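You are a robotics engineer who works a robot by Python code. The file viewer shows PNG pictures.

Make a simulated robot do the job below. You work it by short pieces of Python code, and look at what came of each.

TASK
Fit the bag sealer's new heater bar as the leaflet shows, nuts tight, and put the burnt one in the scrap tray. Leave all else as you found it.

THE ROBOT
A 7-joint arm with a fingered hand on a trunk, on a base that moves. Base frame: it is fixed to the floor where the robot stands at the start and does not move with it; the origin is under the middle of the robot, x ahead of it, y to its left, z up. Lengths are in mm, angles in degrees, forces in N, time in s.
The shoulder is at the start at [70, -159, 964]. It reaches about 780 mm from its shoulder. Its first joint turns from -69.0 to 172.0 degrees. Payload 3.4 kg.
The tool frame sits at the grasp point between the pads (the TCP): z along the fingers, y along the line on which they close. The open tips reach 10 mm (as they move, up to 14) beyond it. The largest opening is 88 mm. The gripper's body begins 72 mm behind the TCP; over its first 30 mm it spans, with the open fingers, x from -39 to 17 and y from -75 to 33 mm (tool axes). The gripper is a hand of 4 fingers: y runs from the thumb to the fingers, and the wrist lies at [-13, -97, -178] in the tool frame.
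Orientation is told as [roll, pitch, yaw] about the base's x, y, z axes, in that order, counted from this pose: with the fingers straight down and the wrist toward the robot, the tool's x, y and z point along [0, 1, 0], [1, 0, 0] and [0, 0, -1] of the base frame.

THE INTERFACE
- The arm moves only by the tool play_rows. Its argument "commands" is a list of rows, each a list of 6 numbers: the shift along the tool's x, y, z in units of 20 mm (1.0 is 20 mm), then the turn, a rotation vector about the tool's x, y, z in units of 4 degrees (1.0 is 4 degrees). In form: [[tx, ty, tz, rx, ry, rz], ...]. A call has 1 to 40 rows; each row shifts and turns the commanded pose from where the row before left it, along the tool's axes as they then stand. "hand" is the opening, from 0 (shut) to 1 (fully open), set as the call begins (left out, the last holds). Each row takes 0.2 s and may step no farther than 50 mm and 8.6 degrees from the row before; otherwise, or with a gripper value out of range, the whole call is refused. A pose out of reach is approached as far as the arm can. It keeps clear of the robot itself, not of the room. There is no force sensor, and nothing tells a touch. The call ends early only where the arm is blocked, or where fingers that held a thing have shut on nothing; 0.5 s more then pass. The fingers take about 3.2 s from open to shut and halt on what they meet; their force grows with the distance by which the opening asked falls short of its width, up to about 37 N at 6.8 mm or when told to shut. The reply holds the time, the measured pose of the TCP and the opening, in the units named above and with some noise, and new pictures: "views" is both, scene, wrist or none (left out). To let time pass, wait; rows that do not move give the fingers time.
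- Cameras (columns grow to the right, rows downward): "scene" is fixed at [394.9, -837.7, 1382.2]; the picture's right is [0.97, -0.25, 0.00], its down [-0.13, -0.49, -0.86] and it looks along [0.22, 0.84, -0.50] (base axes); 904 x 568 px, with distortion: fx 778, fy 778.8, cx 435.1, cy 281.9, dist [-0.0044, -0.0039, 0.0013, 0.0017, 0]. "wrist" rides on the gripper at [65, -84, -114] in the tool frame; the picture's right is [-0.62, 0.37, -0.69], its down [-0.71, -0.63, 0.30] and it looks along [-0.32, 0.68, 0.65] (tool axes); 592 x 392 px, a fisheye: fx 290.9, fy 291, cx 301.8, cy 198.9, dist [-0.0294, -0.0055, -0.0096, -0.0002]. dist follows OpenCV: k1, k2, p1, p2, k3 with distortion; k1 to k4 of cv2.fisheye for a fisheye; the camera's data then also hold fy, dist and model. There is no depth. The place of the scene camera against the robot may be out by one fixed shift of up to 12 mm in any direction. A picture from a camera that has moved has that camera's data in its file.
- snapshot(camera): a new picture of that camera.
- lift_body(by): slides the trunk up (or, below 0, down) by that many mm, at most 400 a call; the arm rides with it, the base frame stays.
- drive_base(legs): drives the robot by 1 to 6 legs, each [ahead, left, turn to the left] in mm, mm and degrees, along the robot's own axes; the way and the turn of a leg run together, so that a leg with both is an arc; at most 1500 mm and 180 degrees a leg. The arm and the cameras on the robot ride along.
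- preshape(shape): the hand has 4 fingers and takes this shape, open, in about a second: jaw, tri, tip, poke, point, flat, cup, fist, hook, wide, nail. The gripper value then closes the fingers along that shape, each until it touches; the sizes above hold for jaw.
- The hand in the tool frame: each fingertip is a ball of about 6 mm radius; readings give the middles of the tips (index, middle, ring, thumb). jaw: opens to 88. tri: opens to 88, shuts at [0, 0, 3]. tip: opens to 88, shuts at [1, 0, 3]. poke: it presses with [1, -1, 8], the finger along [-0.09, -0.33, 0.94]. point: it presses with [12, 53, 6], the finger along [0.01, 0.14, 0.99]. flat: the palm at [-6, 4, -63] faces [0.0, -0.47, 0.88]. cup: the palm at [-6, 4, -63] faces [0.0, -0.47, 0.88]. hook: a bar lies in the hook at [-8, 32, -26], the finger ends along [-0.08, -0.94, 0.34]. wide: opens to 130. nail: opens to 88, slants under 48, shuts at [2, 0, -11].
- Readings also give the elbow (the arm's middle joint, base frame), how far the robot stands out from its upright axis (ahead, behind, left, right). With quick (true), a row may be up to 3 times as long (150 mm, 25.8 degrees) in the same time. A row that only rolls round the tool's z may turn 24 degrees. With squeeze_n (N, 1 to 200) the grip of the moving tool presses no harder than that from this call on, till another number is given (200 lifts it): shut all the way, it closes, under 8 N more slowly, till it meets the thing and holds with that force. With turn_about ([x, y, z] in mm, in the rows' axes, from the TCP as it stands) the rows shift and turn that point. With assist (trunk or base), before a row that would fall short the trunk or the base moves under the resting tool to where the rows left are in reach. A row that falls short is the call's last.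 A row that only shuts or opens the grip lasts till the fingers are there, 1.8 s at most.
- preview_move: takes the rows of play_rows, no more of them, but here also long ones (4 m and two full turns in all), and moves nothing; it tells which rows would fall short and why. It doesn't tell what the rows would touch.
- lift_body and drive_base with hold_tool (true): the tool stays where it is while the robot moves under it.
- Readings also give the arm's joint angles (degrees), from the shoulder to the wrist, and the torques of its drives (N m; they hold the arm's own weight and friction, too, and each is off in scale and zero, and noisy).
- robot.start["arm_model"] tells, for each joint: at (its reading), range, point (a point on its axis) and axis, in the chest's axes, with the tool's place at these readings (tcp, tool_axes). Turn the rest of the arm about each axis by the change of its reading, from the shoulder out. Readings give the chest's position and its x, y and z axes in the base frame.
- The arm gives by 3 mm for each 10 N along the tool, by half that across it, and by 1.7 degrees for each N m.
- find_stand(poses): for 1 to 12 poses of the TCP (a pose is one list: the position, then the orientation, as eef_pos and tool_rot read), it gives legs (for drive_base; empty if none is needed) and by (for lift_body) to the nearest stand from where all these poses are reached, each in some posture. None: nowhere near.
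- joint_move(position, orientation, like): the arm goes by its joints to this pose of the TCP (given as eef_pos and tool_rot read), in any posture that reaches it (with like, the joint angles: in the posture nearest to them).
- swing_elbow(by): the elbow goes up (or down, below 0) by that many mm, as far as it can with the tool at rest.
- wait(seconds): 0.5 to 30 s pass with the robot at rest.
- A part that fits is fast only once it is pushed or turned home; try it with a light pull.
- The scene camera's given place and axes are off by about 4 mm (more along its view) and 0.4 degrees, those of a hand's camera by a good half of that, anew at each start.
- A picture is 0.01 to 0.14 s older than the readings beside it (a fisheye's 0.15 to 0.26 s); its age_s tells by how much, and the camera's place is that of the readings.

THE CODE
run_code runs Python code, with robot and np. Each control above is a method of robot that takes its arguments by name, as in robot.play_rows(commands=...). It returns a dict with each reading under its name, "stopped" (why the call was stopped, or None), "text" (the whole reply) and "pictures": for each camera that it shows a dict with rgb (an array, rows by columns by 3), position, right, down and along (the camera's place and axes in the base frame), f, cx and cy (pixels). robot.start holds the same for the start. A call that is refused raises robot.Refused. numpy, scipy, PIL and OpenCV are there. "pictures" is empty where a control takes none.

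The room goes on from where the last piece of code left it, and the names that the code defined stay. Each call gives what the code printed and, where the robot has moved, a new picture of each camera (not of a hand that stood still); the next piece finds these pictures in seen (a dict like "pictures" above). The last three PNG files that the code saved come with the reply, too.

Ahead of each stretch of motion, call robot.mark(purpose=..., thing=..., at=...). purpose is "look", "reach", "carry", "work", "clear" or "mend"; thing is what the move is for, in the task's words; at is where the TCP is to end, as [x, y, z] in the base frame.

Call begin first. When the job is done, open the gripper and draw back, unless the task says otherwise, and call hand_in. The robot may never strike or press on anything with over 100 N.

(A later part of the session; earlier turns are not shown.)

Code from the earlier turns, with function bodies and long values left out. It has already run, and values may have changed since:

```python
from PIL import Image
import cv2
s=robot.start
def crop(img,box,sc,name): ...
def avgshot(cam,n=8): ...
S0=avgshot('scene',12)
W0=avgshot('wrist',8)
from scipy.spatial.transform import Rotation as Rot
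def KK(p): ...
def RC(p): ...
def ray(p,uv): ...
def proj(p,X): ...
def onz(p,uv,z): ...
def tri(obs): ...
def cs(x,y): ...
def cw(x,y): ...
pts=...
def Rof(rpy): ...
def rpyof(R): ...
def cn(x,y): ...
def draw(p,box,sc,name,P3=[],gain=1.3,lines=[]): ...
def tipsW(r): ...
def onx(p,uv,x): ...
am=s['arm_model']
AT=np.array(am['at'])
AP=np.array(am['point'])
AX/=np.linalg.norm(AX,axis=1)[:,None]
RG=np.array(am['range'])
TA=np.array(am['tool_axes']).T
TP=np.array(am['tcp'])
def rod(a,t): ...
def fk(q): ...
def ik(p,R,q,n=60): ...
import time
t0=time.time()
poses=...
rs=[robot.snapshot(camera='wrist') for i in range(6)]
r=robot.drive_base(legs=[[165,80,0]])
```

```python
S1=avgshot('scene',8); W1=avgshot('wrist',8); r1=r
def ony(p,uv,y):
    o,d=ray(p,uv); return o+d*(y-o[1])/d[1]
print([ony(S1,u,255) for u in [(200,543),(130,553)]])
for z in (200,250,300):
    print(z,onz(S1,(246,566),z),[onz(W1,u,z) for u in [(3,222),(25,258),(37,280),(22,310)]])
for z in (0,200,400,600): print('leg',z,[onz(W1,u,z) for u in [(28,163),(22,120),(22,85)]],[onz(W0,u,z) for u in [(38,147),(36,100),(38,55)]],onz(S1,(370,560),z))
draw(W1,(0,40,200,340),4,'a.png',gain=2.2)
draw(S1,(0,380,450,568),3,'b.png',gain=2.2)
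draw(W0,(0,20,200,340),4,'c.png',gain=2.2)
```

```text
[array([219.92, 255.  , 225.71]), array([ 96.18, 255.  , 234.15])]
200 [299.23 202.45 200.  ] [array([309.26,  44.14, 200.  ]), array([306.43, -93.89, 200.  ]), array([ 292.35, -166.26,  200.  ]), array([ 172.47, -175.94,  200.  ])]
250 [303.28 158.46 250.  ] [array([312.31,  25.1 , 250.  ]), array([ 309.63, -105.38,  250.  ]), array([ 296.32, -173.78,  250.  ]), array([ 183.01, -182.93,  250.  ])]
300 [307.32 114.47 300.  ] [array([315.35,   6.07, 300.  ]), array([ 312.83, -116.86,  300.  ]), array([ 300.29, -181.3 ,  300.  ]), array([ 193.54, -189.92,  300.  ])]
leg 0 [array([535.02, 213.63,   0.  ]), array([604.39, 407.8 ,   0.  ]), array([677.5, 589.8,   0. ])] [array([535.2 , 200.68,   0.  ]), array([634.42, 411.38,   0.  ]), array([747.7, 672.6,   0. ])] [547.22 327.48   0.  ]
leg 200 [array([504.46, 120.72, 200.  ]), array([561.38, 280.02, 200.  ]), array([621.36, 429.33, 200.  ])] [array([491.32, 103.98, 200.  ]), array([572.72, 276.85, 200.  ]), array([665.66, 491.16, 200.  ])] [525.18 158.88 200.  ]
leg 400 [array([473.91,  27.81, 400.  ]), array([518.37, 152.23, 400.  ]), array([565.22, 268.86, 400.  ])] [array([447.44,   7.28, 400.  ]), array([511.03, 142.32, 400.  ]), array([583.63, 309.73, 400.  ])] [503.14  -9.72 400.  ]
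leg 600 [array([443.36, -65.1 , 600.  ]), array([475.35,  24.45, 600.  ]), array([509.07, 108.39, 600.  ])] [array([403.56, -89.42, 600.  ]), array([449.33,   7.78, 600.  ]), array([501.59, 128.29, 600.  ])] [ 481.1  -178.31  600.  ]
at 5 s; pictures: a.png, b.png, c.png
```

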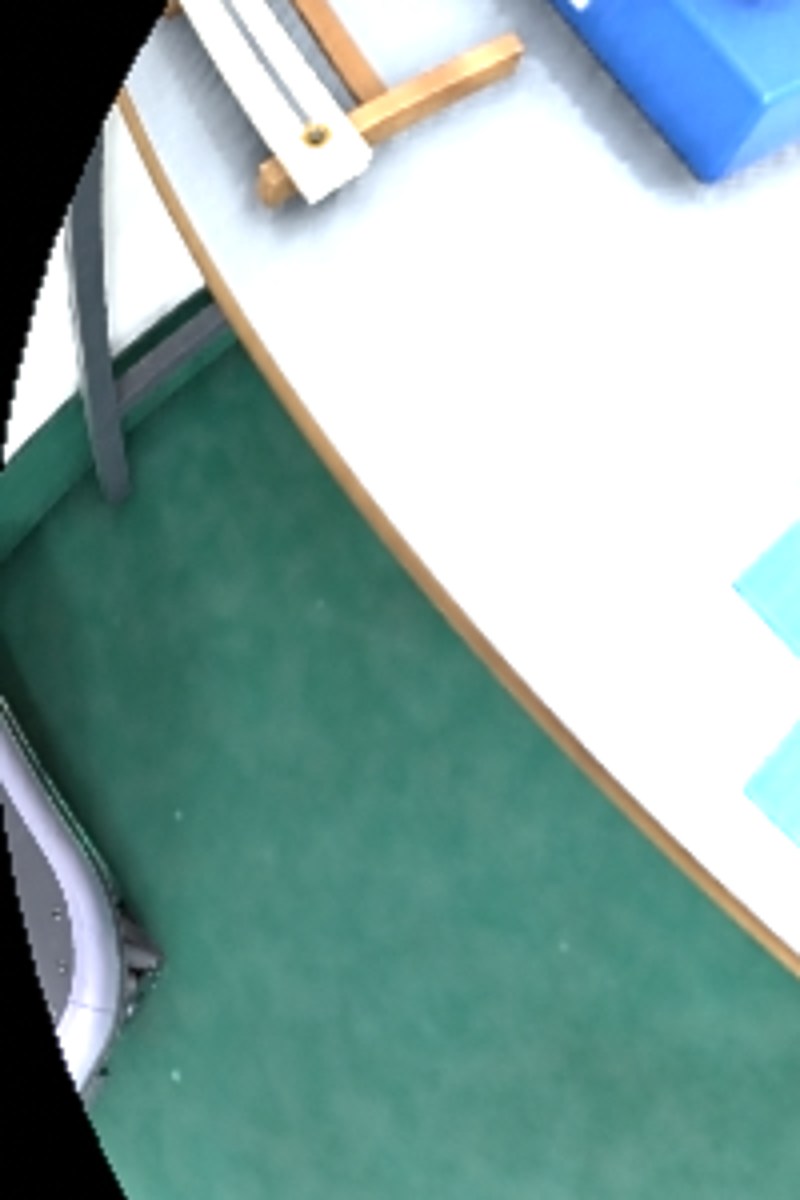

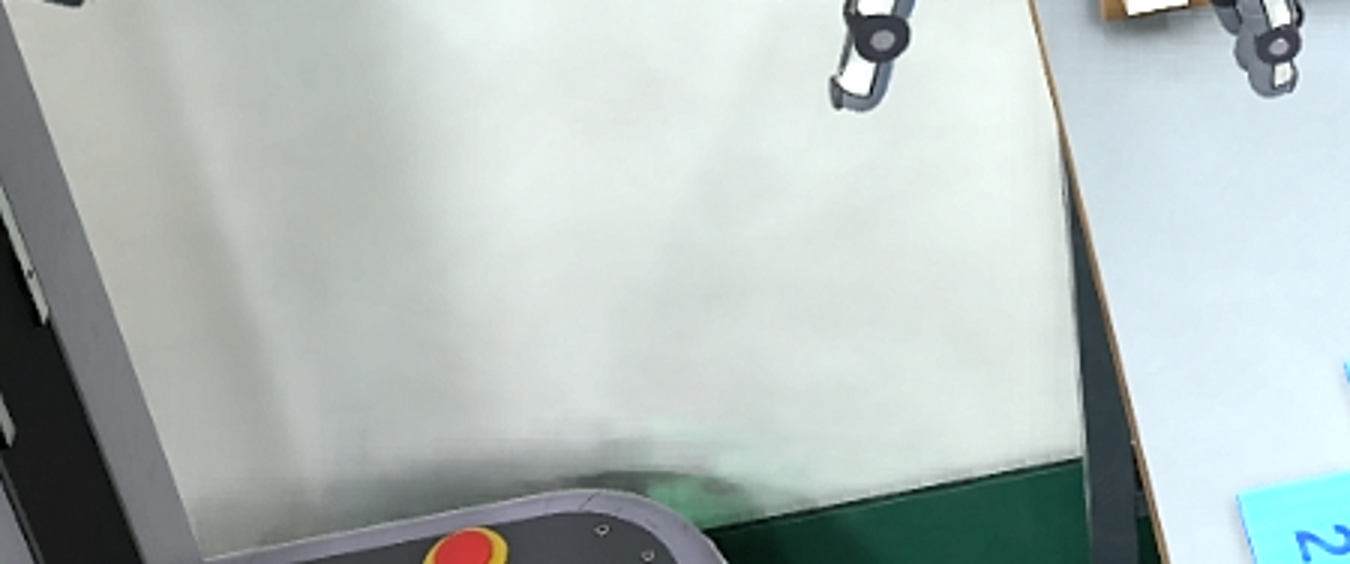

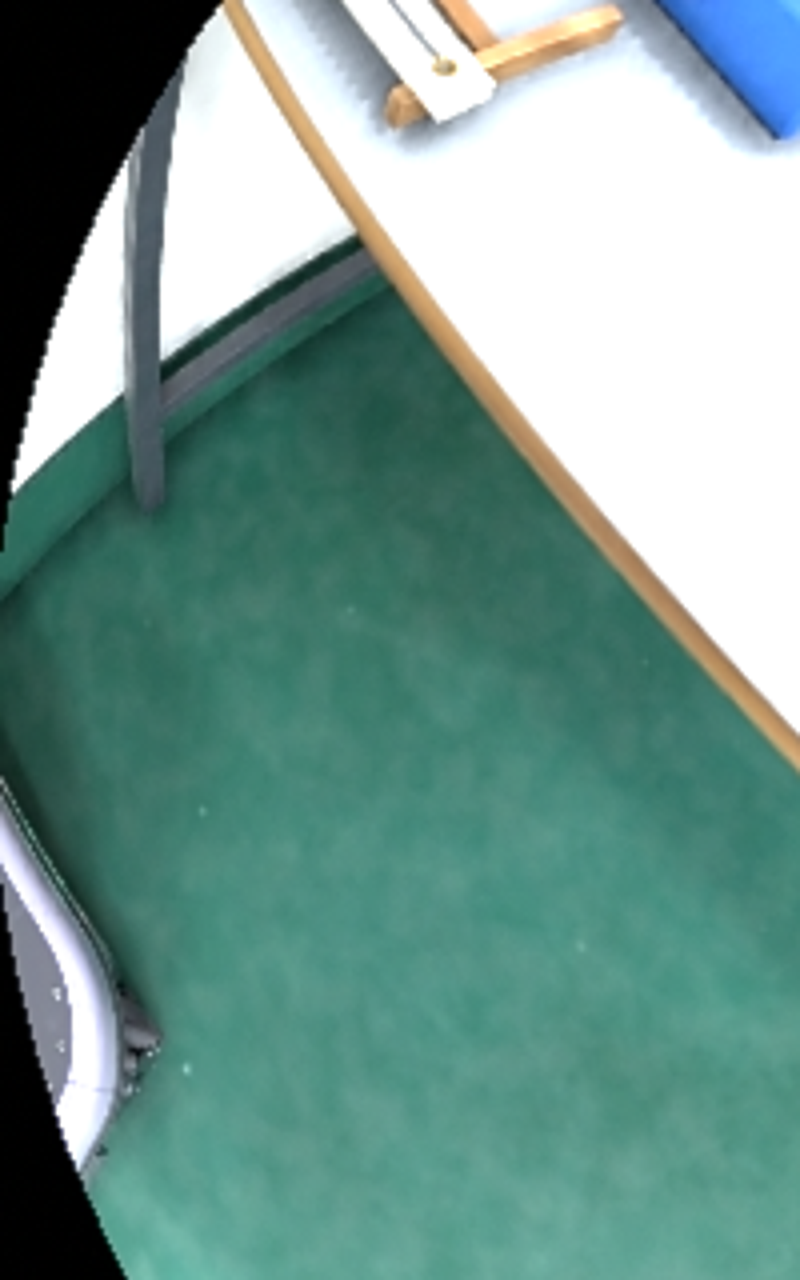

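```python
for bx,by,bz in [(175,15,1170),(190,10,1200)]:
    print(bx,by,bz)
    for nut,yaws in [((679,-135,900),range(-20,181,20)),((679,45,900),range(0,181,20)),((838,-40,830),[0]),((515,-20,832),[0]),((515,-20,860),[0]),((600,-30,920),[0]),((679,-45,930),[0])]:
        p=np.array(nut)-[bx,by,bz]
        q=AT.copy()
        for a in np.linspace(0,1,8): q,e,P=ik(TP+(p-TP)*a,Rof([0,0,0]),q,40)
        for y in yaws:
            q,e,P=ik(p,Rof([0,0,y]),q,40)
            if y in (-20,0,80,140,160,180) or e>1: print('   ',nut,y,q.round(0),round(e,1),(P[3]+[bx,by,bz]).round(0))
```

```text
175 15 1170
    (679, -135, 900) -20 [134. -19.  -6. 116.  10.  14.  25.] 0.0 [ 455.  -53. 1334.]
    (679, -135, 900) 0 [135.  -1.  -2. 116.  -6.  19.   7.] 0.0 [ 464. -137. 1346.]
    (679, -135, 900) 80 [101.  53.  57.  89. -44. -46. -70.] 0.0 [ 432. -351. 1192.]
    (679, -135, 900) 140 [  92.   32.   64.   59.  -43.  -89. -123.] 0.0 [ 495. -271. 1168.]
    (679, -135, 900) 160 [  93.   26.   62.   53.  -46.  -98. -140.] 0.0 [ 508. -241. 1169.]
    (679, -135, 900) 180 [  94.   21.   59.   52.  -52. -103. -155.] 0.0 [ 515. -219. 1172.]
    (679, 45, 900) 0 [127.  -6.  29. 106.  64.  32. -54.] 0.0 [ 480. -101. 1319.]
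    (679, 45, 900) 80 [118.  10.  28.  89.  16. -25. -92.] 0.0 [ 502. -180. 1278.]
    (679, 45, 900) 140 [  99.    2.   42.   50.  -12.  -78. -120.] 0.0 [ 525. -136. 1195.]
    (679, 45, 900) 160 [  93.   -5.   46.   35.  -22.  -94. -134.] 0.0 [ 523. -100. 1165.]
    (679, 45, 900) 180 [  84.  -16.   47.   11.  -34. -111. -154.] 0.4 [ 504.  -45. 1125.]
    (838, -40, 830) 0 [100.  -2.  16.  57. -71. -16.  65.] 0.0 [ 524. -123. 1193.]
    (515, -20, 832) 0 [115.   3.  28. 138.  30.  64. -23.] 0.0 [ 509. -145. 1265.]
    (515, -20, 860) 0 [122.   3.  29. 141.  33.  61. -23.] 0.0 [ 495. -144. 1298.]
    (600, -30, 920) 0 [143.  -6.  20. 132.  37.  30. -22.] 0.0 [ 433. -105. 1376.]
    (679, -45, 930) 0 [142. -18.   6. 116.   5.  12.  14.] 0.0 [ 432.  -52. 1360.]
190 10 1200
    (679, -135, 900) -20 [130. -15.  -2. 117.  23.  21.  10.] 0.0 [ 485.  -75. 1352.]
    (679, -135, 900) 0 [130.   3.   2. 118.   4.  25.  -6.] 0.0 [ 493. -160. 1357.]
    (679, -135, 900) 80 [100.  53.  53.  91. -43. -41. -72.] 0.0 [ 447. -356. 1217.]
    (679, -135, 900) 140 [  90.   34.   64.   63.  -44.  -85. -122.] 0.0 [ 506. -282. 1188.]
    (679, -135, 900) 160 [  90.   27.   62.   57.  -48.  -94. -138.] 0.0 [ 520. -254. 1187.]
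    (679, -135, 900) 180 [  91.   23.   60.   56.  -54.  -99. -153.] 0.0 [ 527. -233. 1189.]
    (679, 45, 900) 0 [120.  -2.  33. 106.  57.  40. -52.] 0.0 [ 514. -121. 1318.]
    (679, 45, 900) 80 [113.  12.  31.  91.  10. -20. -90.] 0.0 [ 523. -193. 1287.]
    (679, 45, 900) 140 [  97.    4.   44.   54.  -16.  -73. -119.] 0.0 [ 541. -147. 1212.]
    (679, 45, 900) 160 [  91.   -3.   49.   41.  -26.  -89. -132.] 0.0 [ 538. -113. 1186.]
    (679, 45, 900) 180 [  86.  -10.   52.   28.  -38. -101. -148.] 0.0 [ 529.  -76. 1164.]
    (838, -40, 830) 0 [ 99. -13.  -2.  58. -47.  -6.  60.] 0.0 [ 533.  -84. 1213.]
    (515, -20, 832) 0 [106.   3.  28. 135.  26.  70. -23.] 0.0 [ 536. -150. 1252.]
    (515, -20, 860) 0 [112.   3.  30. 139.  30.  68. -23.] 0.0 [ 528. -148. 1285.]
    (600, -30, 920) 0 [134.  -0.  23. 132.  37.  41. -26.] 0.0 [ 479. -134. 1376.]
    (679, -45, 930) 0 [136. -13.  10. 117.  25.  20.  -9.] 0.0 [ 468.  -81. 1377.]
at 5 s; pictures: none, as the robot has not moved
```

```python
robot.mark(purpose='reach',thing='near thumb nut of the bag sealer',at=[558,-390,999])
r=robot.drive_base(legs=[[110,-22,0]]); print(r['text'])
r2=r; S2=avgshot('scene',6); W2=avgshot('wrist',6)
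if not r['stopped']:
    r=robot.lift_body(by=225,hold_tool=True); print(r['text'])
```

```text
clock: 6.2
eef_pos: [555.4, -390.0, 998.4]
tool_rot: [0.1, 0.1, -0.2]
opening: 87.7
shape: jaw
fingertips: [[4.7, 49.3, 1.6], [-9.0, 50.0, 3.3], [-23.2, 49.5, 0.2], [-1.0, -50.1, 1.4]]
joint angles: [150.0, -12.0, -76.9, 105.4, -110.1, 77.0, 91.6]
joint torques: [5.5, -2.57, -2.88, -4.32, 0.36, 0.18, -0.08]
elbow: [398.7, -117.2, 1203.0]
trunk travel left (down, up): [-586.0, 254.0]
robot x, y, heading: [182.2, 14.7, -0.2]
stands out: [439.0, 233.0, 247.0, 452.0]
chest position: [182.3, 12.5, 963.9]
chest axes: [[1.0, -0.0031, -0.001], [0.0031, 1.0, 0.0013], [0.001, -0.0013, 1.0]]
clock: 10.2
eef_pos: [553.8, -389.7, 999.1]
tool_rot: [0.1, 0.1, -0.2]
opening: 87.7
shape: jaw
fingertips: [[4.7, 49.3, 1.6], [-9.0, 50.0, 3.3], [-23.2, 49.5, 0.2], [-1.0, -50.1, 1.4]]
joint angles: [135.6, 3.1, -57.7, 121.8, -79.5, 57.7, 54.6]
joint torques: [6.61, -3.15, -2.19, -2.56, 0.32, 0.32, -0.12]
elbow: [456.6, -188.1, 1377.0]
trunk travel left (down, up): [-811.0, 29.0]
robot x, y, heading: [182.4, 14.7, -0.2]
stands out: [438.0, 233.0, 247.0, 467.0]
chest position: [182.3, 11.2, 1187.9]
chest axes: [[1.0, -0.0031, -0.0004], [0.0031, 1.0, 0.0013], [0.0004, -0.0013, 1.0]]
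at 10 s; pictures: scene, wrist
```

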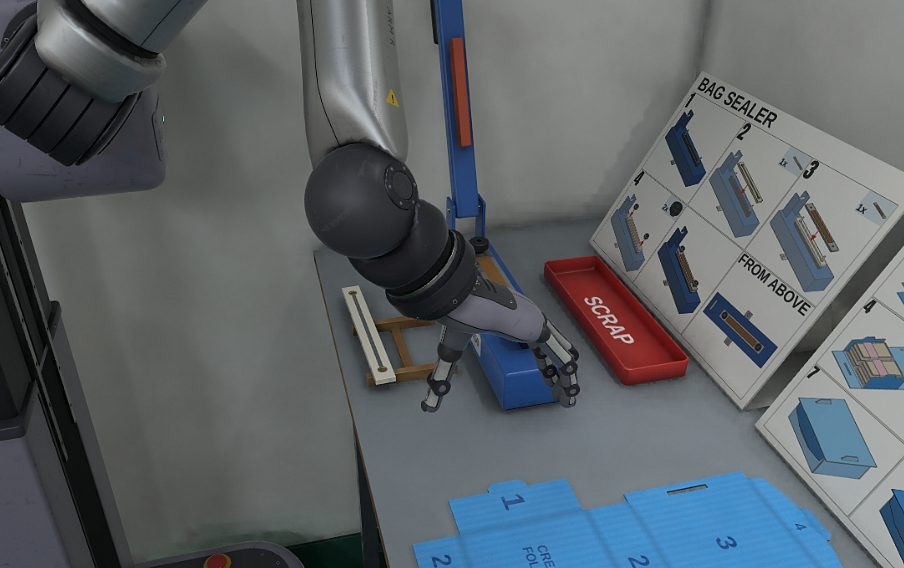

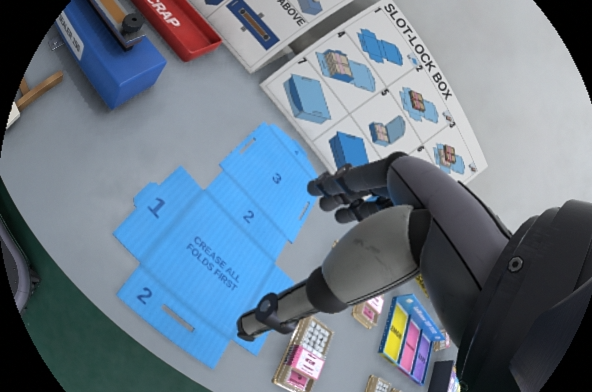

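```python
S3=avgshot('scene',6); W3=avgshot('wrist',6); r3=r
CMD={'p':np.array(r['eef_pos'],float),'R':Rof(r['tool_rot'])}
LOG=[]
def plan(wps,v=35,w=8,ease=True,roll=False,p0=None,Rs=None):
    P=[CMD['p'] if p0 is None else np.array(p0,float)];RR=[CMD['R'] if Rs is None else Rs]
    for p,o in wps:
        P.append(np.array(p,float)); RR.append(Rof([0,0,o]) if np.isscalar(o) else (Rof(o) if np.ndim(o)==1 else o))
    vs=v if np.ndim(v) else [v]*len(wps)
    rv=[Rot.from_matrix(RR[i].T@RR[i+1]).as_rotvec() for i in range(len(wps))]
    out=[]
    for i in range(len(wps)):
        n=int(np.ceil(max(np.linalg.norm(P[i+1]-P[i])/vs[i],np.degrees(np.linalg.norm(rv[i]))/w,1)-1e-6))
        for k in range(1,n+1):
            a=k/n; out.append((P[i]+(P[i+1]-P[i])*a,RR[i]@Rot.from_rotvec(rv[i]*a).as_matrix()))
    rows=[];p,R=P[0],RR[0]
    for q,Q in out:
        rows.append([float(x) for x in np.r_[R.T@(q-p)/20,np.degrees(Rot.from_matrix(R.T@Q).as_rotvec())/4]]);p,R=q,Q
    return rows,p,R
def brief(r):
    print('t',r['clock'],'pos',r['eef_pos'],'rot',r['tool_rot'],'err',(np.array(r['eef_pos'])-CMD['p']).round(1),'op',r['opening'],'q',np.round(r['joint angles']).astype(int),'tq',r['joint torques'],r['stopped'] or '')
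def go(wps,v=35,w=8,quiet=False,hold=0,**kw):
    global r
    rows,p,R=plan(wps,v,w)
    rows+= [[0]*6]*hold
    r=robot.play_rows(commands=rows,**kw)
    CMD['p'],CMD['R']=p,R
    if r['stopped'] or 'short' in r['text']:
        print(r['text'])
        if 'now the measured' in r['text']: CMD['p'],CMD['R']=np.array(r['eef_pos'],float),Rof(r['tool_rot'])
    LOG.append((CMD['p'].copy(),CMD['R'].copy(),{k:v for k,v in r.items() if k!='pictures'}))
    if not quiet: brief(r)
    return r
def grip(h,n=1,quiet=False,**kw):
    global r
    r=robot.play_rows(commands=[[0]*6]*n,hand=h,**kw)
    if r['stopped']: print(r['text'])
    LOG.append((CMD['p'].copy(),CMD['R'].copy(),{k:v for k,v in r.items() if k!='pictures'}))
    if not quiet: brief(r); print('   tips',r['fingertips'])
    return r
V={}
def look(name,n=6):
    V[name]={'S':avgshot('scene',n),'W':avgshot('wrist',n),'r':{k:v for k,v in r.items() if k!='pictures'},'p':CMD['p'].copy(),'R':CMD['R'].copy()}
    return V[name]
N1=np.array([679,-135,900.]);N2=np.array([679,45,900.])
rows,_,_=plan([(N1+[0,0,45],-30),(N1,-30),(N1,60),(N1,150),(N1,60),(N1,-30)],v=100,w=20)
print(robot.preview_move(commands=rows)['text'])
rows,_,_=plan([(N2+[0,0,45],0),(N2,0),(N2,80),(N2,160),(N2,80),(N2,0)],v=100,w=20)
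print(robot.preview_move(commands=rows)['text'])
```

```text
would fall short: row 3 (row 3: the arm would meet the robot's body; short by 70.0 mm and 7.0 degrees; another posture of the arm reaches the last pose; with assist the robot looks for a place from which the rows are in reach)
fingertips at the last pose, as now bent (base frame): [[724.0, -155.0, 899.0], [718.0, -167.0, 898.0], [711.0, -179.0, 901.0], [636.0, -109.0, 900.0]]
would fall short: row 4 (row 4: the arm would meet the robot's body; short by 69.0 mm and 0.0 degrees; the last pose is in reach with the trunk moved by -150.0 mm; with assist the robot looks for a place from which the rows are in reach)
fingertips at the last pose, as now bent (base frame): [[728.0, 51.0, 899.0], [729.0, 37.0, 898.0], [729.0, 23.0, 901.0], [629.0, 46.0, 900.0]]
at 10 s; pictures: scene, wrist
```

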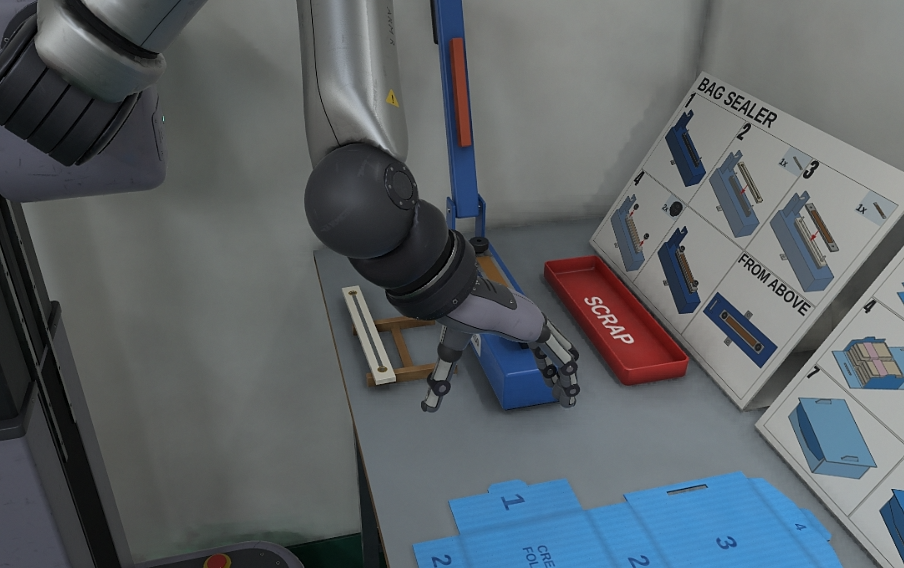

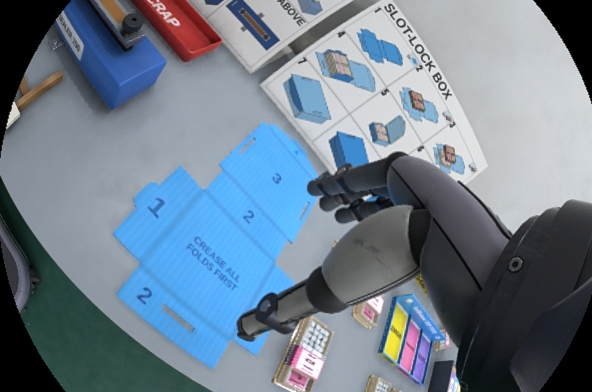

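```python
def pv(wps,v=60,w=15):
    rows,_,_=plan(wps,v=v,w=w)
    t=robot.preview_move(commands=rows)['text'].split('\n')[0]
    return len(rows),t[:260]
for y in (-30,-15,0,20,40,60,90,130):
    print('N1',y,pv([(N1+[0,0,45],y),(N1,y)]))
for y in (0,20,40,60,90,130):
    print('N2',y,pv([(N2+[0,0,45],y),(N2,y)]))
print(pv([((679,-330,960),0),(N1+[0,0,45],0),(N1,0)]))
print(pv([((515,-20,832),0)]))
print(pv([((838,-40,832),0)]))
```

```text
N1 -30 (6, "would fall short: row 4 (row 4: the arm would meet the robot's body; short by 20.0 mm and 2.0 degrees; another posture of the arm reaches the last pose; with assist the robot looks for a place from which the rows are in reach)")
N1 -15 (6, "would fall short: row 5 (row 5: the arm would meet the robot's body; short by 27.0 mm and 1.0 degrees; another posture of the arm reaches the last pose; with assist the robot looks for a place from which the rows are in reach)")
N1 0 (6, 'every row is in reach')
N1 20 (6, 'every row is in reach')
N1 40 (6, 'every row is in reach')
N1 60 (6, 'every row is in reach')
N1 90 (8, 'every row is in reach')
N1 130 (10, 'every row is in reach')
N2 0 (9, "would fall short: row 6 (row 6: the arm would meet the robot's body; short by 27.0 mm and 0.0 degrees; the last pose is in reach with the trunk moved by -150.0 mm; with assist the robot looks for a place from which the rows are in reach)")
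N2 20 (9, "would fall short: row 8 (row 8: the arm would meet the robot's body; short by 55.0 mm and 2.0 degrees; another posture of the arm reaches the last pose; with assist the robot looks for a place from which the rows are in reach)")
N2 40 (9, 'every row is in reach')
N2 60 (9, 'every row is in reach')
N2 90 (9, 'every row is in reach')
N2 130 (10, 'every row is in reach')
(8, 'every row is in reach')
(7, 'would fall short: row 4, 5, 6, 7 (row 4: joint 4 at its end (1 is at the shoulder); short by 60.0 mm and 0.0 degrees; another posture of the arm reaches the last pose; with assist the robot looks for a place from which the rows are in reach)')
(9, 'every row is in reach')
at 10 s; pictures: scene, wrist
```

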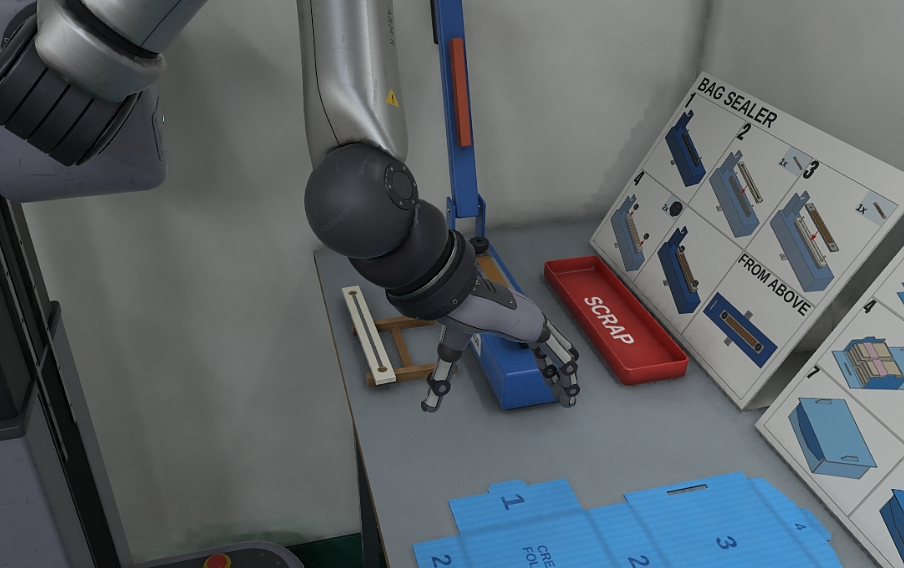

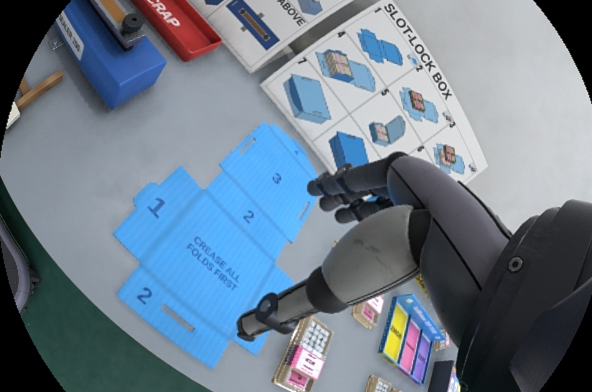

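```python
print(pv([(N1+[0,0,45],0),(N1,0),(N1,80),(N1,160),(N1,80),(N1,0)]))
print(pv([(N1+[0,0,45],0),(N1,0),(N1,80),(N1,160),(N1,80),(N2,60),(N2,0),(N2,80),(N2,160),(N2,80),(N2,0)],v=100,w=30))
print(pv([(N1+[0,0,45],0),(N1,0),(N1,80),(N1,160),(N1,80),((679,-45,900),0),((590,-45,900),0),((515,-20,850),0),((515,-20,832),0)],v=100,w=30))
CH=np.array(r['chest position'])
for q0 in ([125,15,15,118,20,30,-25],[120,25,30,115,40,35,-50]):
    q,e,P=ik(N1+[0,0,50]-CH,Rof([0,0,0]),q0,15);print(q,e,P[3]+CH)
```

```text
(30, 'every row is in reach')
(29, "would fall short: row 16 (row 16: the arm would meet the robot's body; short by 0.0 mm and 5.0 degrees; the last pose is in reach with the trunk moved by -150.0 mm; with assist the robot looks for a place from which the rows are in reach)")
(19, "would fall short: row 16 (row 16: the arm would meet the robot's body; short by 7.0 mm and 6.0 degrees; another posture of the arm reaches the last pose; with assist the robot looks for a place from which the rows are in reach)")
[141.    10.17   5.29 120.03  25.49  17.74 -32.99] 6.890772253809566e-13 [ 447.61 -192.99 1384.9 ]
[137.89  26.58  15.27 120.03  47.02  27.64 -66.95] 4.221339183763006e-13 [ 442.44 -264.62 1358.15]
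at 10 s; pictures: scene, wrist
```

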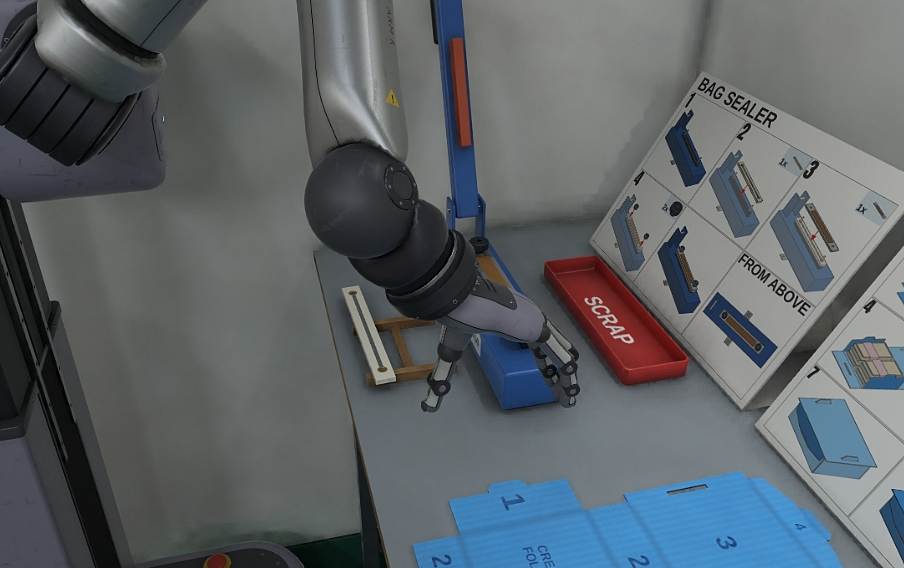

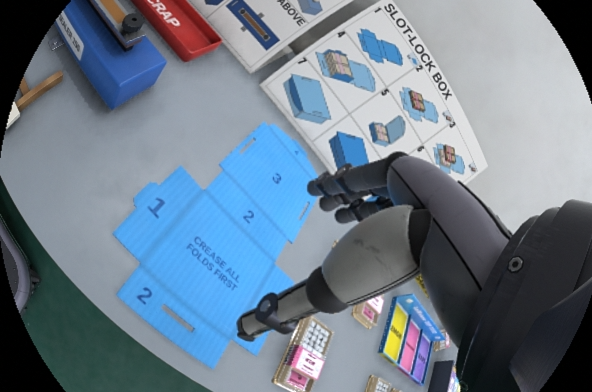

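```python
tgt=np.array([675,-145,962.])
q,e,P=ik(tgt-CH,Rof([0,0,0]),[138,20,12,120,35,22,-50],15);print(q,e)
q0=np.array(r['joint angles'])
path=np.array([fk(q0+(q-q0)*a)[0]+CH for a in np.linspace(0,1,9)]);print(path)
if path[:,2].min()>940:
    robot.mark(purpose='reach',thing='near thumb nut of the bag sealer',at=list(tgt))
    r=robot.preshape(shape='tri'); print(r['fingertips'])
    r=robot.joint_move(position=list(tgt),orientation=[0,0,0],like=[float(x) for x in q]); print(r['text'])
    CMD={'p':tgt.copy(),'R':Rof([0,0,0])}
    look('h1')
```

```text
[143.31  17.8    7.27 121.43  38.13  19.47 -51.6 ] 3.6287009664901783e-13
[[ 555.66 -388.67  999.05]
 [ 598.69 -381.82  989.15]
 [ 632.34 -371.34  981.87]
 [ 656.43 -355.79  974.84]
 [ 671.83 -333.09  967.02]
 [ 679.99 -301.17  959.1 ]
 [ 682.49 -258.81  953.37]
 [ 680.58 -206.16  953.16]
 [ 675.   -145.    962.  ]]
[[6.9, 48.8, 1.3], [-7.5, 49.6, 2.9], [-20.7, -4.8, -42.9], [-1.0, -50.1, 1.4]]
clock: 14.4
eef_pos: [675.1, -145.8, 961.9]
tool_rot: [0.3, -0.1, 0.1]
opening: 86.2
shape: tri
fingertips: [[6.9, 48.8, 1.3], [-7.5, 49.6, 2.9], [-20.2, -6.2, -45.6], [-1.0, -50.1, 1.4]]
joint angles: [143.4, 17.4, 7.1, 121.3, 37.3, 19.1, -50.6]
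joint torques: [8.79, -1.93, 2.51, -2.43, -0.07, 0.41, -0.05]
elbow: [433.2, -226.2, 1385.4]
trunk travel left (down, up): [-811.0, 29.0]
robot x, y, heading: [182.4, 14.7, -0.2]
stands out: [558.0, 233.0, 247.0, 302.0]
chest position: [182.2, 11.1, 1187.4]
chest axes: [[1.0, -0.0031, -0.0006], [0.0031, 1.0, 0.001], [0.0006, -0.001, 1.0]]
at 14 s; pictures: scene, wrist
```

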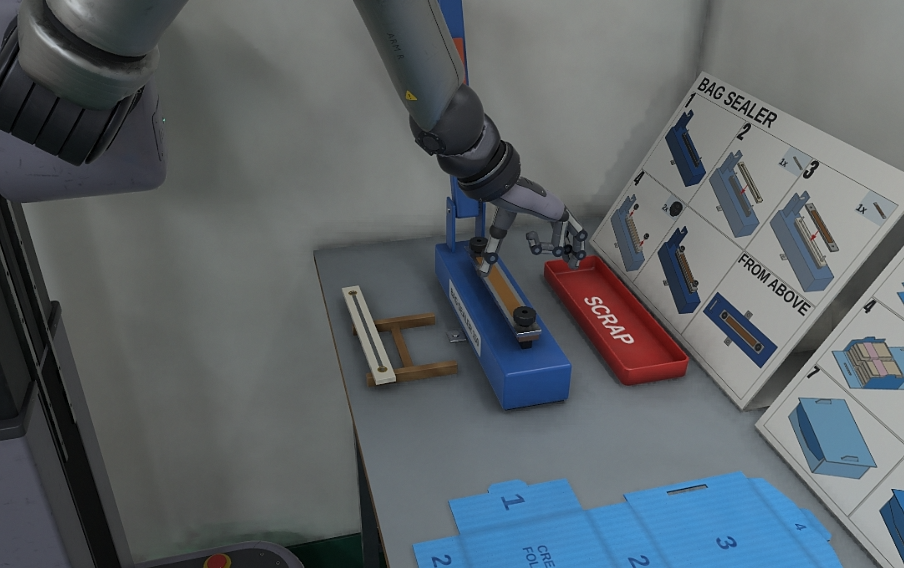

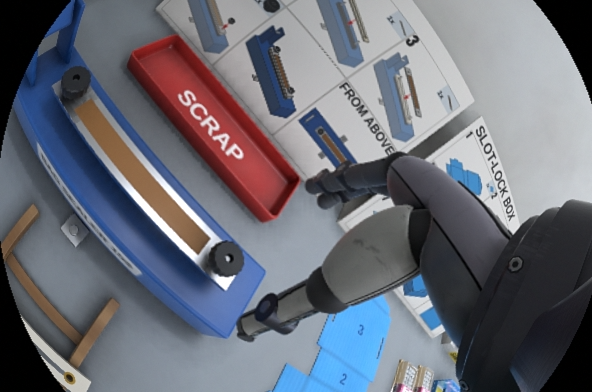

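```python
def patches(items,name,h=16,sc=10,cols=4,gain=1.5,gamma=0.8):
    tiles=[]
    for it in items:
        lab,p,uv=it[:3]
        M=np.array([[1/sc,0,uv[0]-h],[0,1/sc,uv[1]-h]])
        t=cv2.warpAffine(p['rgb'].astype(np.float32),M,(2*h*sc,2*h*sc),flags=cv2.INTER_CUBIC|cv2.WARP_INVERSE_MAP)
        t=(255*np.clip(t*gain/255,0,1)**gamma).astype(np.uint8).copy()
        c=h*sc
        for a,b in [((c-14,c),(c-5,c)),((c+5,c),(c+14,c)),((c,c-14),(c,c-5)),((c,c+5),(c,c+14))]: cv2.line(t,a,b,(255,0,0),1)
        if len(it)>3:
            for L in it[3]:
                us=((proj(p,L)-np.array(uv)+h)*sc*16).astype(np.int32)
                cv2.polylines(t,[us],False,(0,255,0),1,cv2.LINE_AA,4)
        cv2.putText(t,'%s %.1f,%.1f'%(lab,uv[0],uv[1]),(3,14),cv2.FONT_HERSHEY_SIMPLEX,.5,(255,255,0),1,cv2.LINE_AA)
        t[0]=0;t[:,0]=0
        tiles.append(t)
    while len(tiles)%cols: tiles.append(tiles[0]*0)
    Image.fromarray(np.vstack([np.hstack(tiles[i:i+cols]) for i in range(0,len(tiles),cols)])).save(name)
def blob(p,uv,rad=3,dark=True,it=6):
    g=p['rgb'].mean(2); u=np.array(uv,float)
    for _ in range(it):
        sc=5;h=rad*1.5;n=int(2*h*sc)+1
        t=cv2.warpAffine(g.astype(np.float32),np.array([[1/sc,0,u[0]-h],[0,1/sc,u[1]-h]]),(n,n),flags=cv2.INTER_CUBIC|cv2.WARP_INVERSE_MAP)
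        yy,xx=np.mgrid[:n,:n]/sc-h; m=np.hypot(xx,yy)<rad
        if dark: t=-t
        lo=np.percentile(t[m],30);hi=t[m].max()
        w=np.clip((t-lo)/(hi-lo)-.3,0,.4)*m
        u+=np.array([(w*xx).sum(),(w*yy).sum()])/w.sum()
    return u
Wh=V['h1']['W']
O={('n1','S0'):blob(S0,cn(627,779),3.5),('n2','S0'):blob(S0,cn(216,139),3),('n1','h1'):blob(Wh,(228,258),4.5),('n2','h1'):blob(Wh,(76,78),4),('n1','W3'):blob(W3,(132,20),2.5),('n1','W2'):blob(W2,(132,20),2.5),('n1','W1'):blob(W1,(202,13),2.5)}
CAM={'S0':S0,'W0':W0,'W1':W1,'W2':W2,'W3':W3,'h1':Wh}
patches([(k[0]+k[1],CAM[k[1]],u) for k,u in O.items()]+[('hole',Wh,(69,379))],'a.png',h=20,sc=8,gain=2)
print(tri([(CAM[k[1]],u) for k,u in O.items() if k[0]=='n1' and k[1]!='S0']))
print(tri([(CAM[k[1]],u) for k,u in O.items() if k[0]=='n1' and k[1] in('S0','h1')]))
print(tri([(CAM[k[1]],u) for k,u in O.items() if k[0]=='n2']))
draw(Wh,(20,40,330,392),3.2,'b.png',tipsW(r))
```

```text
(array([ 684.17, -143.97,  897.14]), [0.47, 0.3, 1.05, 0.56])
(array([ 678.42, -139.89,  908.71]), [0.67, 0.67])
(array([674.14,  23.04, 918.99]), [0.73, 0.73])
at 14 s; pictures: a.png, b.png
```

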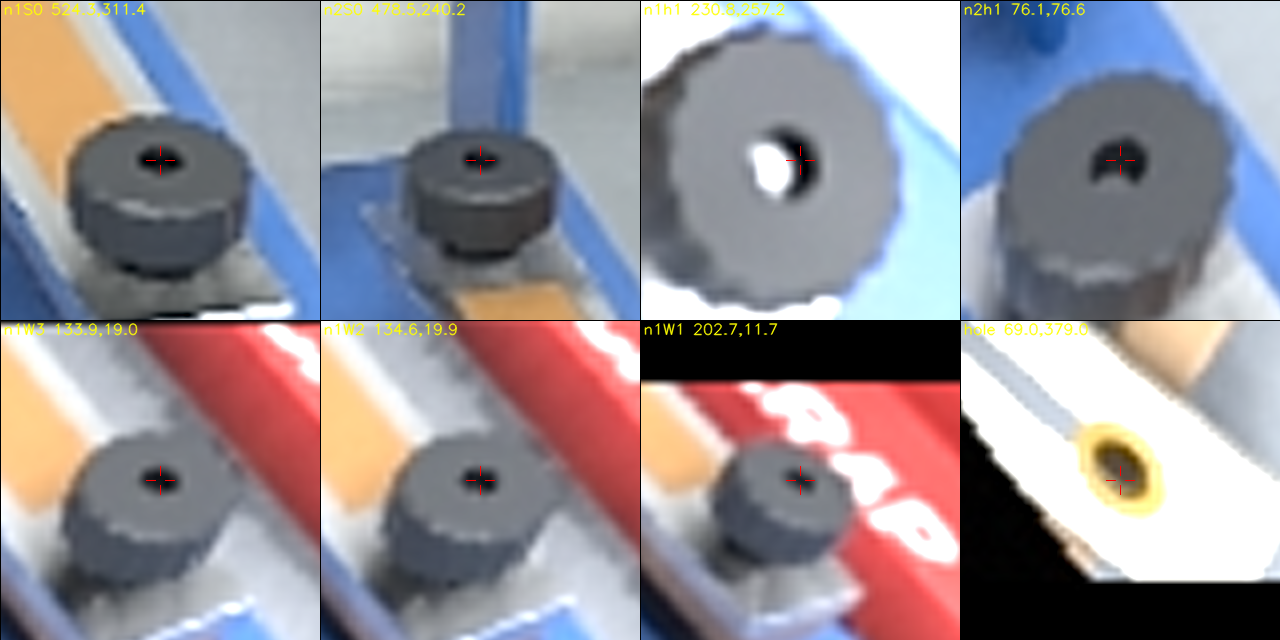

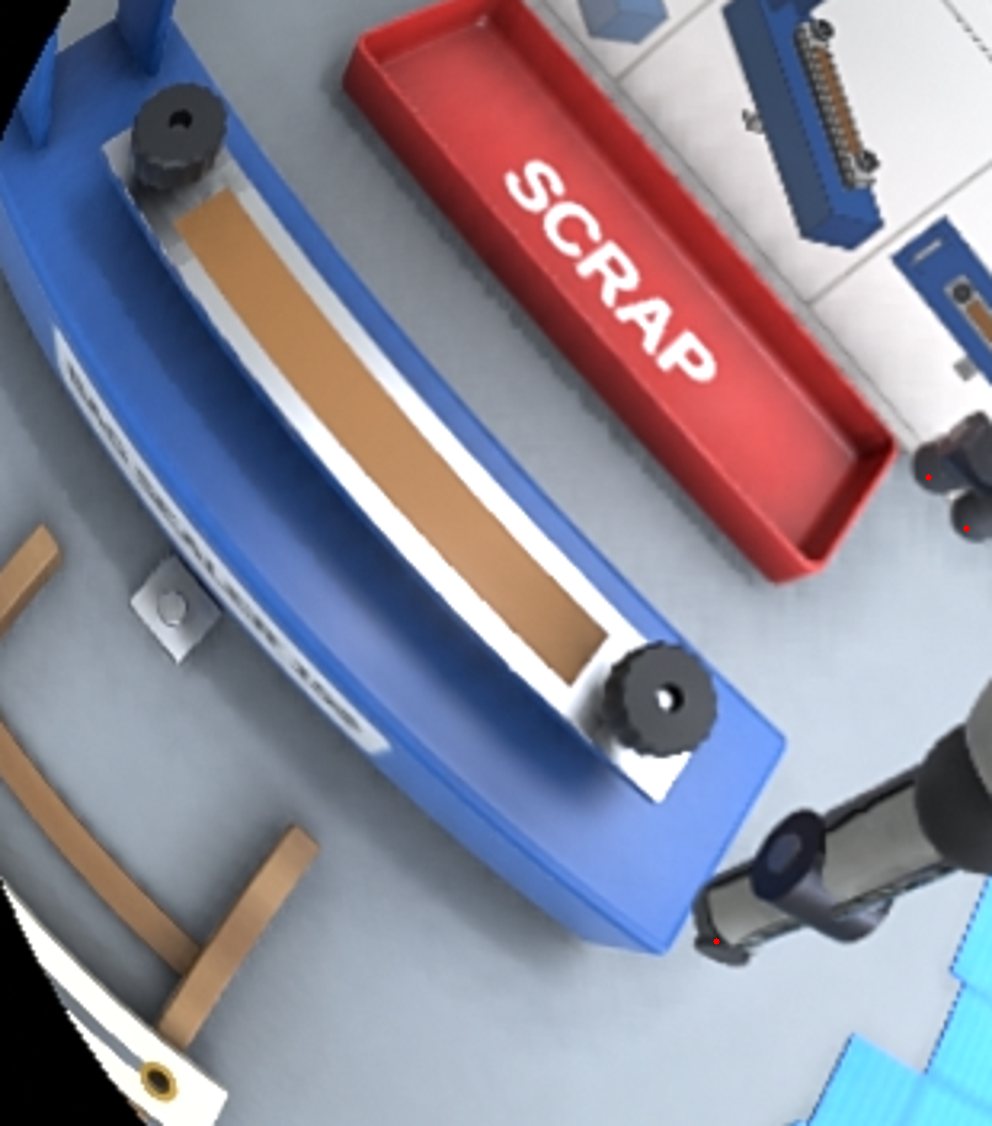

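```python
for nm,W,rr in [('W0',W0,s),('W1',W1,r1),('W2',W2,r2),('W3',W3,r3),('h1',Wh,V['h1']['r'])]:
    R=Rof(rr['tool_rot']); ch=np.array(rr['chest position']); CA=np.array(rr['chest axes']).T
    x,Rx,_,_=fk(rr['joint angles']); x=CA@x+ch
    print(nm,R.T@(W['position']-rr['eef_pos']),Rot.from_matrix(R.T@RC(W)).as_euler('xyz',degrees=True),'fk-eef',x-rr['eef_pos'],(CA@Rx).T@(W['position']-x))
print(seen['wrist']['position'],Wh['position'])
print(robot.snapshot(camera='wrist')['text'])
for i in range(3):
    q=robot.preview_move(commands=[[0]*6]); print({k:v for k,v in q.items() if k!='pictures'})
```

```text
W0 [  64.25  -83.81 -116.2 ] [ 24.95  43.83 149.2 ] fk-eef [0.65 1.84 1.53] [  62.52  -84.42 -114.64]
W1 [  64.41  -83.52 -114.09] [ 25.    43.81 149.22] fk-eef [-1.41  1.13  1.12] [  63.31  -82.17 -112.91]
W2 [  64.91  -83.43 -115.64] [ 24.98  43.89 149.22] fk-eef [-0.94  1.46  1.82] [  63.5   -82.41 -113.85]
W3 [  63.31  -83.62 -114.54] [ 25.07  43.91 149.31] fk-eef [ 0.55  0.12 -0.72] [  63.    -84.16 -115.38]
h1 [  65.85  -83.59 -114.3 ] [ 24.77  44.02 149.22] fk-eef [ 0.21  0.03 -0.01] [  65.32  -83.91 -114.52]
[ 591.2  -80.7 1076.4] [ 591.2  -80.7 1076.4]
taken
{'stopped': None, 'text': 'every row is in reach\nfingertips at the last pose, as now bent (base frame): [[724.0, -138.0, 960.0], [725.0, -152.0, 959.0], [669.0, -166.0, 1008.0], [625.0, -145.0, 961.0]]', 'every row is in reach': '', 'fingertips at the last pose, as now bent (base frame)': [[724.0, -138.0, 960.0], [725.0, -152.0, 959.0], [669.0, -166.0, 1008.0], [625.0, -145.0, 961.0]]}
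{'stopped': None, 'text': 'every row is in reach\nfingertips at the last pose, as now bent (base frame): [[724.0, -138.0, 960.0], [725.0, -152.0, 959.0], [669.0, -166.0, 1008.0], [625.0, -145.0, 961.0]]', 'every row is in reach': '', 'fingertips at the last pose, as now bent (base frame)': [[724.0, -138.0, 960.0], [725.0, -152.0, 959.0], [669.0, -166.0, 1008.0], [625.0, -145.0, 961.0]]}
{'stopped': None, 'text': 'every row is in reach\nfingertips at the last pose, as now bent (base frame): [[724.0, -138.0, 960.0], [725.0, -152.0, 959.0], [669.0, -166.0, 1008.0], [625.0, -145.0, 961.0]]', 'every row is in reach': '', 'fingertips at the last pose, as now bent (base frame)': [[724.0, -138.0, 960.0], [725.0, -152.0, 959.0], [669.0, -166.0, 1008.0], [625.0, -145.0, 961.0]]}
at 14 s; pictures: scene, wrist
```

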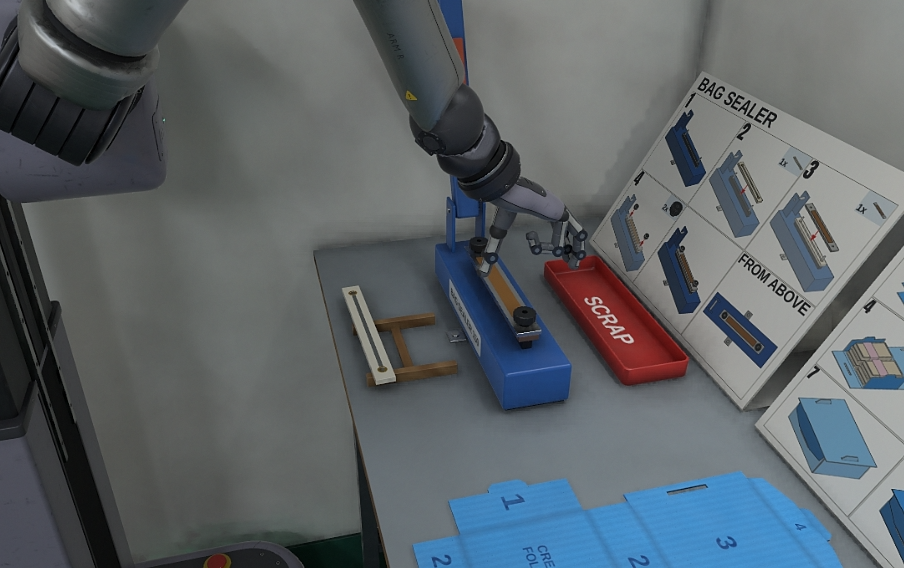

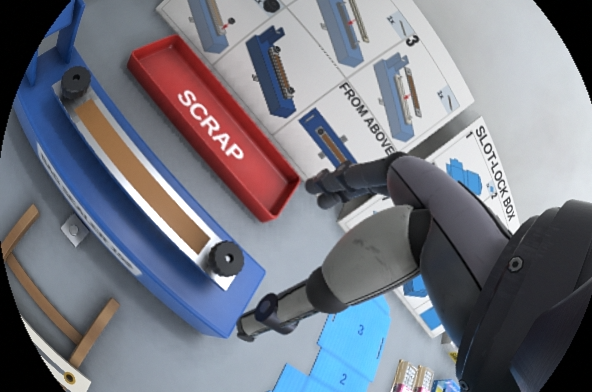

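```python
import scipy.sparse as sp
O[('n1','h1')]=np.array([228.9,257.4]);O[('n2','h1')]=np.array([75.8,77.3])
for k,(a,b) in pts.items():
    if k in('newhole','newc1','newc2','sealtopL','sealtopR','card','leaf2'): O[(k,'S0')]=np.array(a,float);O[(k,'W0')]=np.array(b,float)
O[('newhole','h1')]=np.array([69,377.5])
cb=lambda x,y:np.array([20+x/3.2-.5,40+y/3.2-.5])
O[('sealtopL','h1')]=cb(664,952);O[('sealtopR','h1')]=cb(786,741)
O[('tape1','h1')]=cb(175,220);O[('tape1','S0')]=np.array(cn(186,291));O[('tape2','h1')]=cb(228,189);O[('tape2','S0')]=np.array(cn(303,279))
PAR={'he':np.zeros(6),'sc':np.zeros(6)};DV={}
def adj(p,d):
    q=dict(p);R=RC(p); q['position']=np.array(p['position'])+R@d[:3]; R=R@Rot.from_rotvec(np.radians(d[3:6])).as_matrix()
    q['right'],q['down'],q['along']=R.T; return q
def C(p): return adj(p,PAR['he'] if p['model']=='fisheye' else PAR['sc'])
XP={};WT={}
def BA(extra=None,verbose=True):
    names=sorted({k[0] for k in O if sum(1 for j in O if j[0]==k[0])>1}); ix={n:i for i,n in enumerate(names)}
    for n in names:
        if n not in XP: XP[n]=tri([(C(CAM[k[1]]),u) for k,u in O.items() if k[0]==n])[0]
    byc={}
    for k,u in O.items():
        if k[0] in ix: byc.setdefault(k[1],[]).append((ix[k[0]],u,k))
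    arr={c:(np.array([a[0] for a in L]),np.array([a[1] for a in L])) for c,L in byc.items()}
    def f(x):
        X=x[12:].reshape(-1,3);out=[]
        for c,(I,U) in arr.items():
            p=adj(CAM[c],x[:6] if CAM[c]['model']=='fisheye' else x[6:12]); out.append(((proj(p,X[I])-U)/.3).ravel())
        out.append(x[:12]/np.array([2,2,2.5,.25,.25,.25,8,8,8,.4,.4,.4]))
        return np.concatenate(out)
    x0=np.r_[PAR['he'],PAR['sc'],np.array([XP[n] for n in names]).ravel()]
    II=np.repeat(np.concatenate([a[0] for a in arr.values()]),2); m=len(II)
    x=x0
    for it in range(12):
        e=f(x);J=np.zeros((len(e),len(x)))
        for j in range(12):
            d=np.zeros(len(x));d[j]=1e-3;J[:,j]=(f(x+d)-e)/1e-3
        for j in range(3):
            d=np.zeros(len(x));d[12+j::3]=1e-3;J[np.arange(m),12+3*II+j]=((f(x+d)-e)/1e-3)[:m]
        w=np.ones(len(e)); en=np.repeat(np.hypot(e[:m:2],e[1:m:2]),2)
        if it>2: w[:m]=1/(1+(en/2)**2)
        Js=sp.csr_matrix(J); Hh=(Js.T@sp.diags(w)@Js).toarray()+1e-6*np.eye(len(x)); x=x-np.linalg.solve(Hh,J.T@(w*e))
    PAR['he'],PAR['sc']=x[:6],x[6:12]
    for n in names: XP[n]=x[12+3*ix[n]:15+3*ix[n]]
    e=f(x)[:m].reshape(-1,2)*.3; keys=[a[2] for L in byc.values() for a in L]; res=dict(zip(keys,np.hypot(*e.T)))
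    sd=np.sqrt(np.diag(np.linalg.inv(Hh)))
    if verbose:
        print('he',x[:6],'+-',sd[:6],'\nsc',x[6:12],'+-',sd[6:12],'n',len(keys),'median px',np.median(list(res.values())).round(2))
        print({c:(len(L),float(np.median([res[a[2]] for a in L]).round(2))) for c,L in byc.items()})
    return res
res=BA()
for n in XP: print(n,XP[n])
```

```text
he [ 0.    0.12 -0.77 -0.04 -0.04 -0.17] +- [1.95 1.95 2.42 0.11 0.18 0.09] 
sc [ 6.46  4.57  2.31 -0.43 -0.17  0.17] +- [3.64 4.6  3.18 0.28 0.19 0.19] n 28 median px 0.21
{'S0': (11, 0.22), 'h1': (7, 0.17), 'W3': (1, 0.44), 'W2': (1, 1.47), 'W1': (1, 0.24), 'W0': (7, 0.2)}
card [ 672.92 -310.11  799.87]
leaf2 [ 901.05 -291.45  805.78]
n1 [ 682.34 -143.23  896.81]
n2 [683.19  36.99 896.97]
newc1 [ 510.22 -125.11  818.  ]
newc2 [ 533.48 -125.57  819.16]
newhole [ 521.01 -109.13  822.05]
sealtopL [ 643.41 -195.94  853.62]
sealtopR [ 719.59 -195.83  854.11]
tape1 [674.69  21.3  881.52]
tape2 [691.64  20.28 881.34]
at 14 s; pictures: none, as the robot has not moved
```

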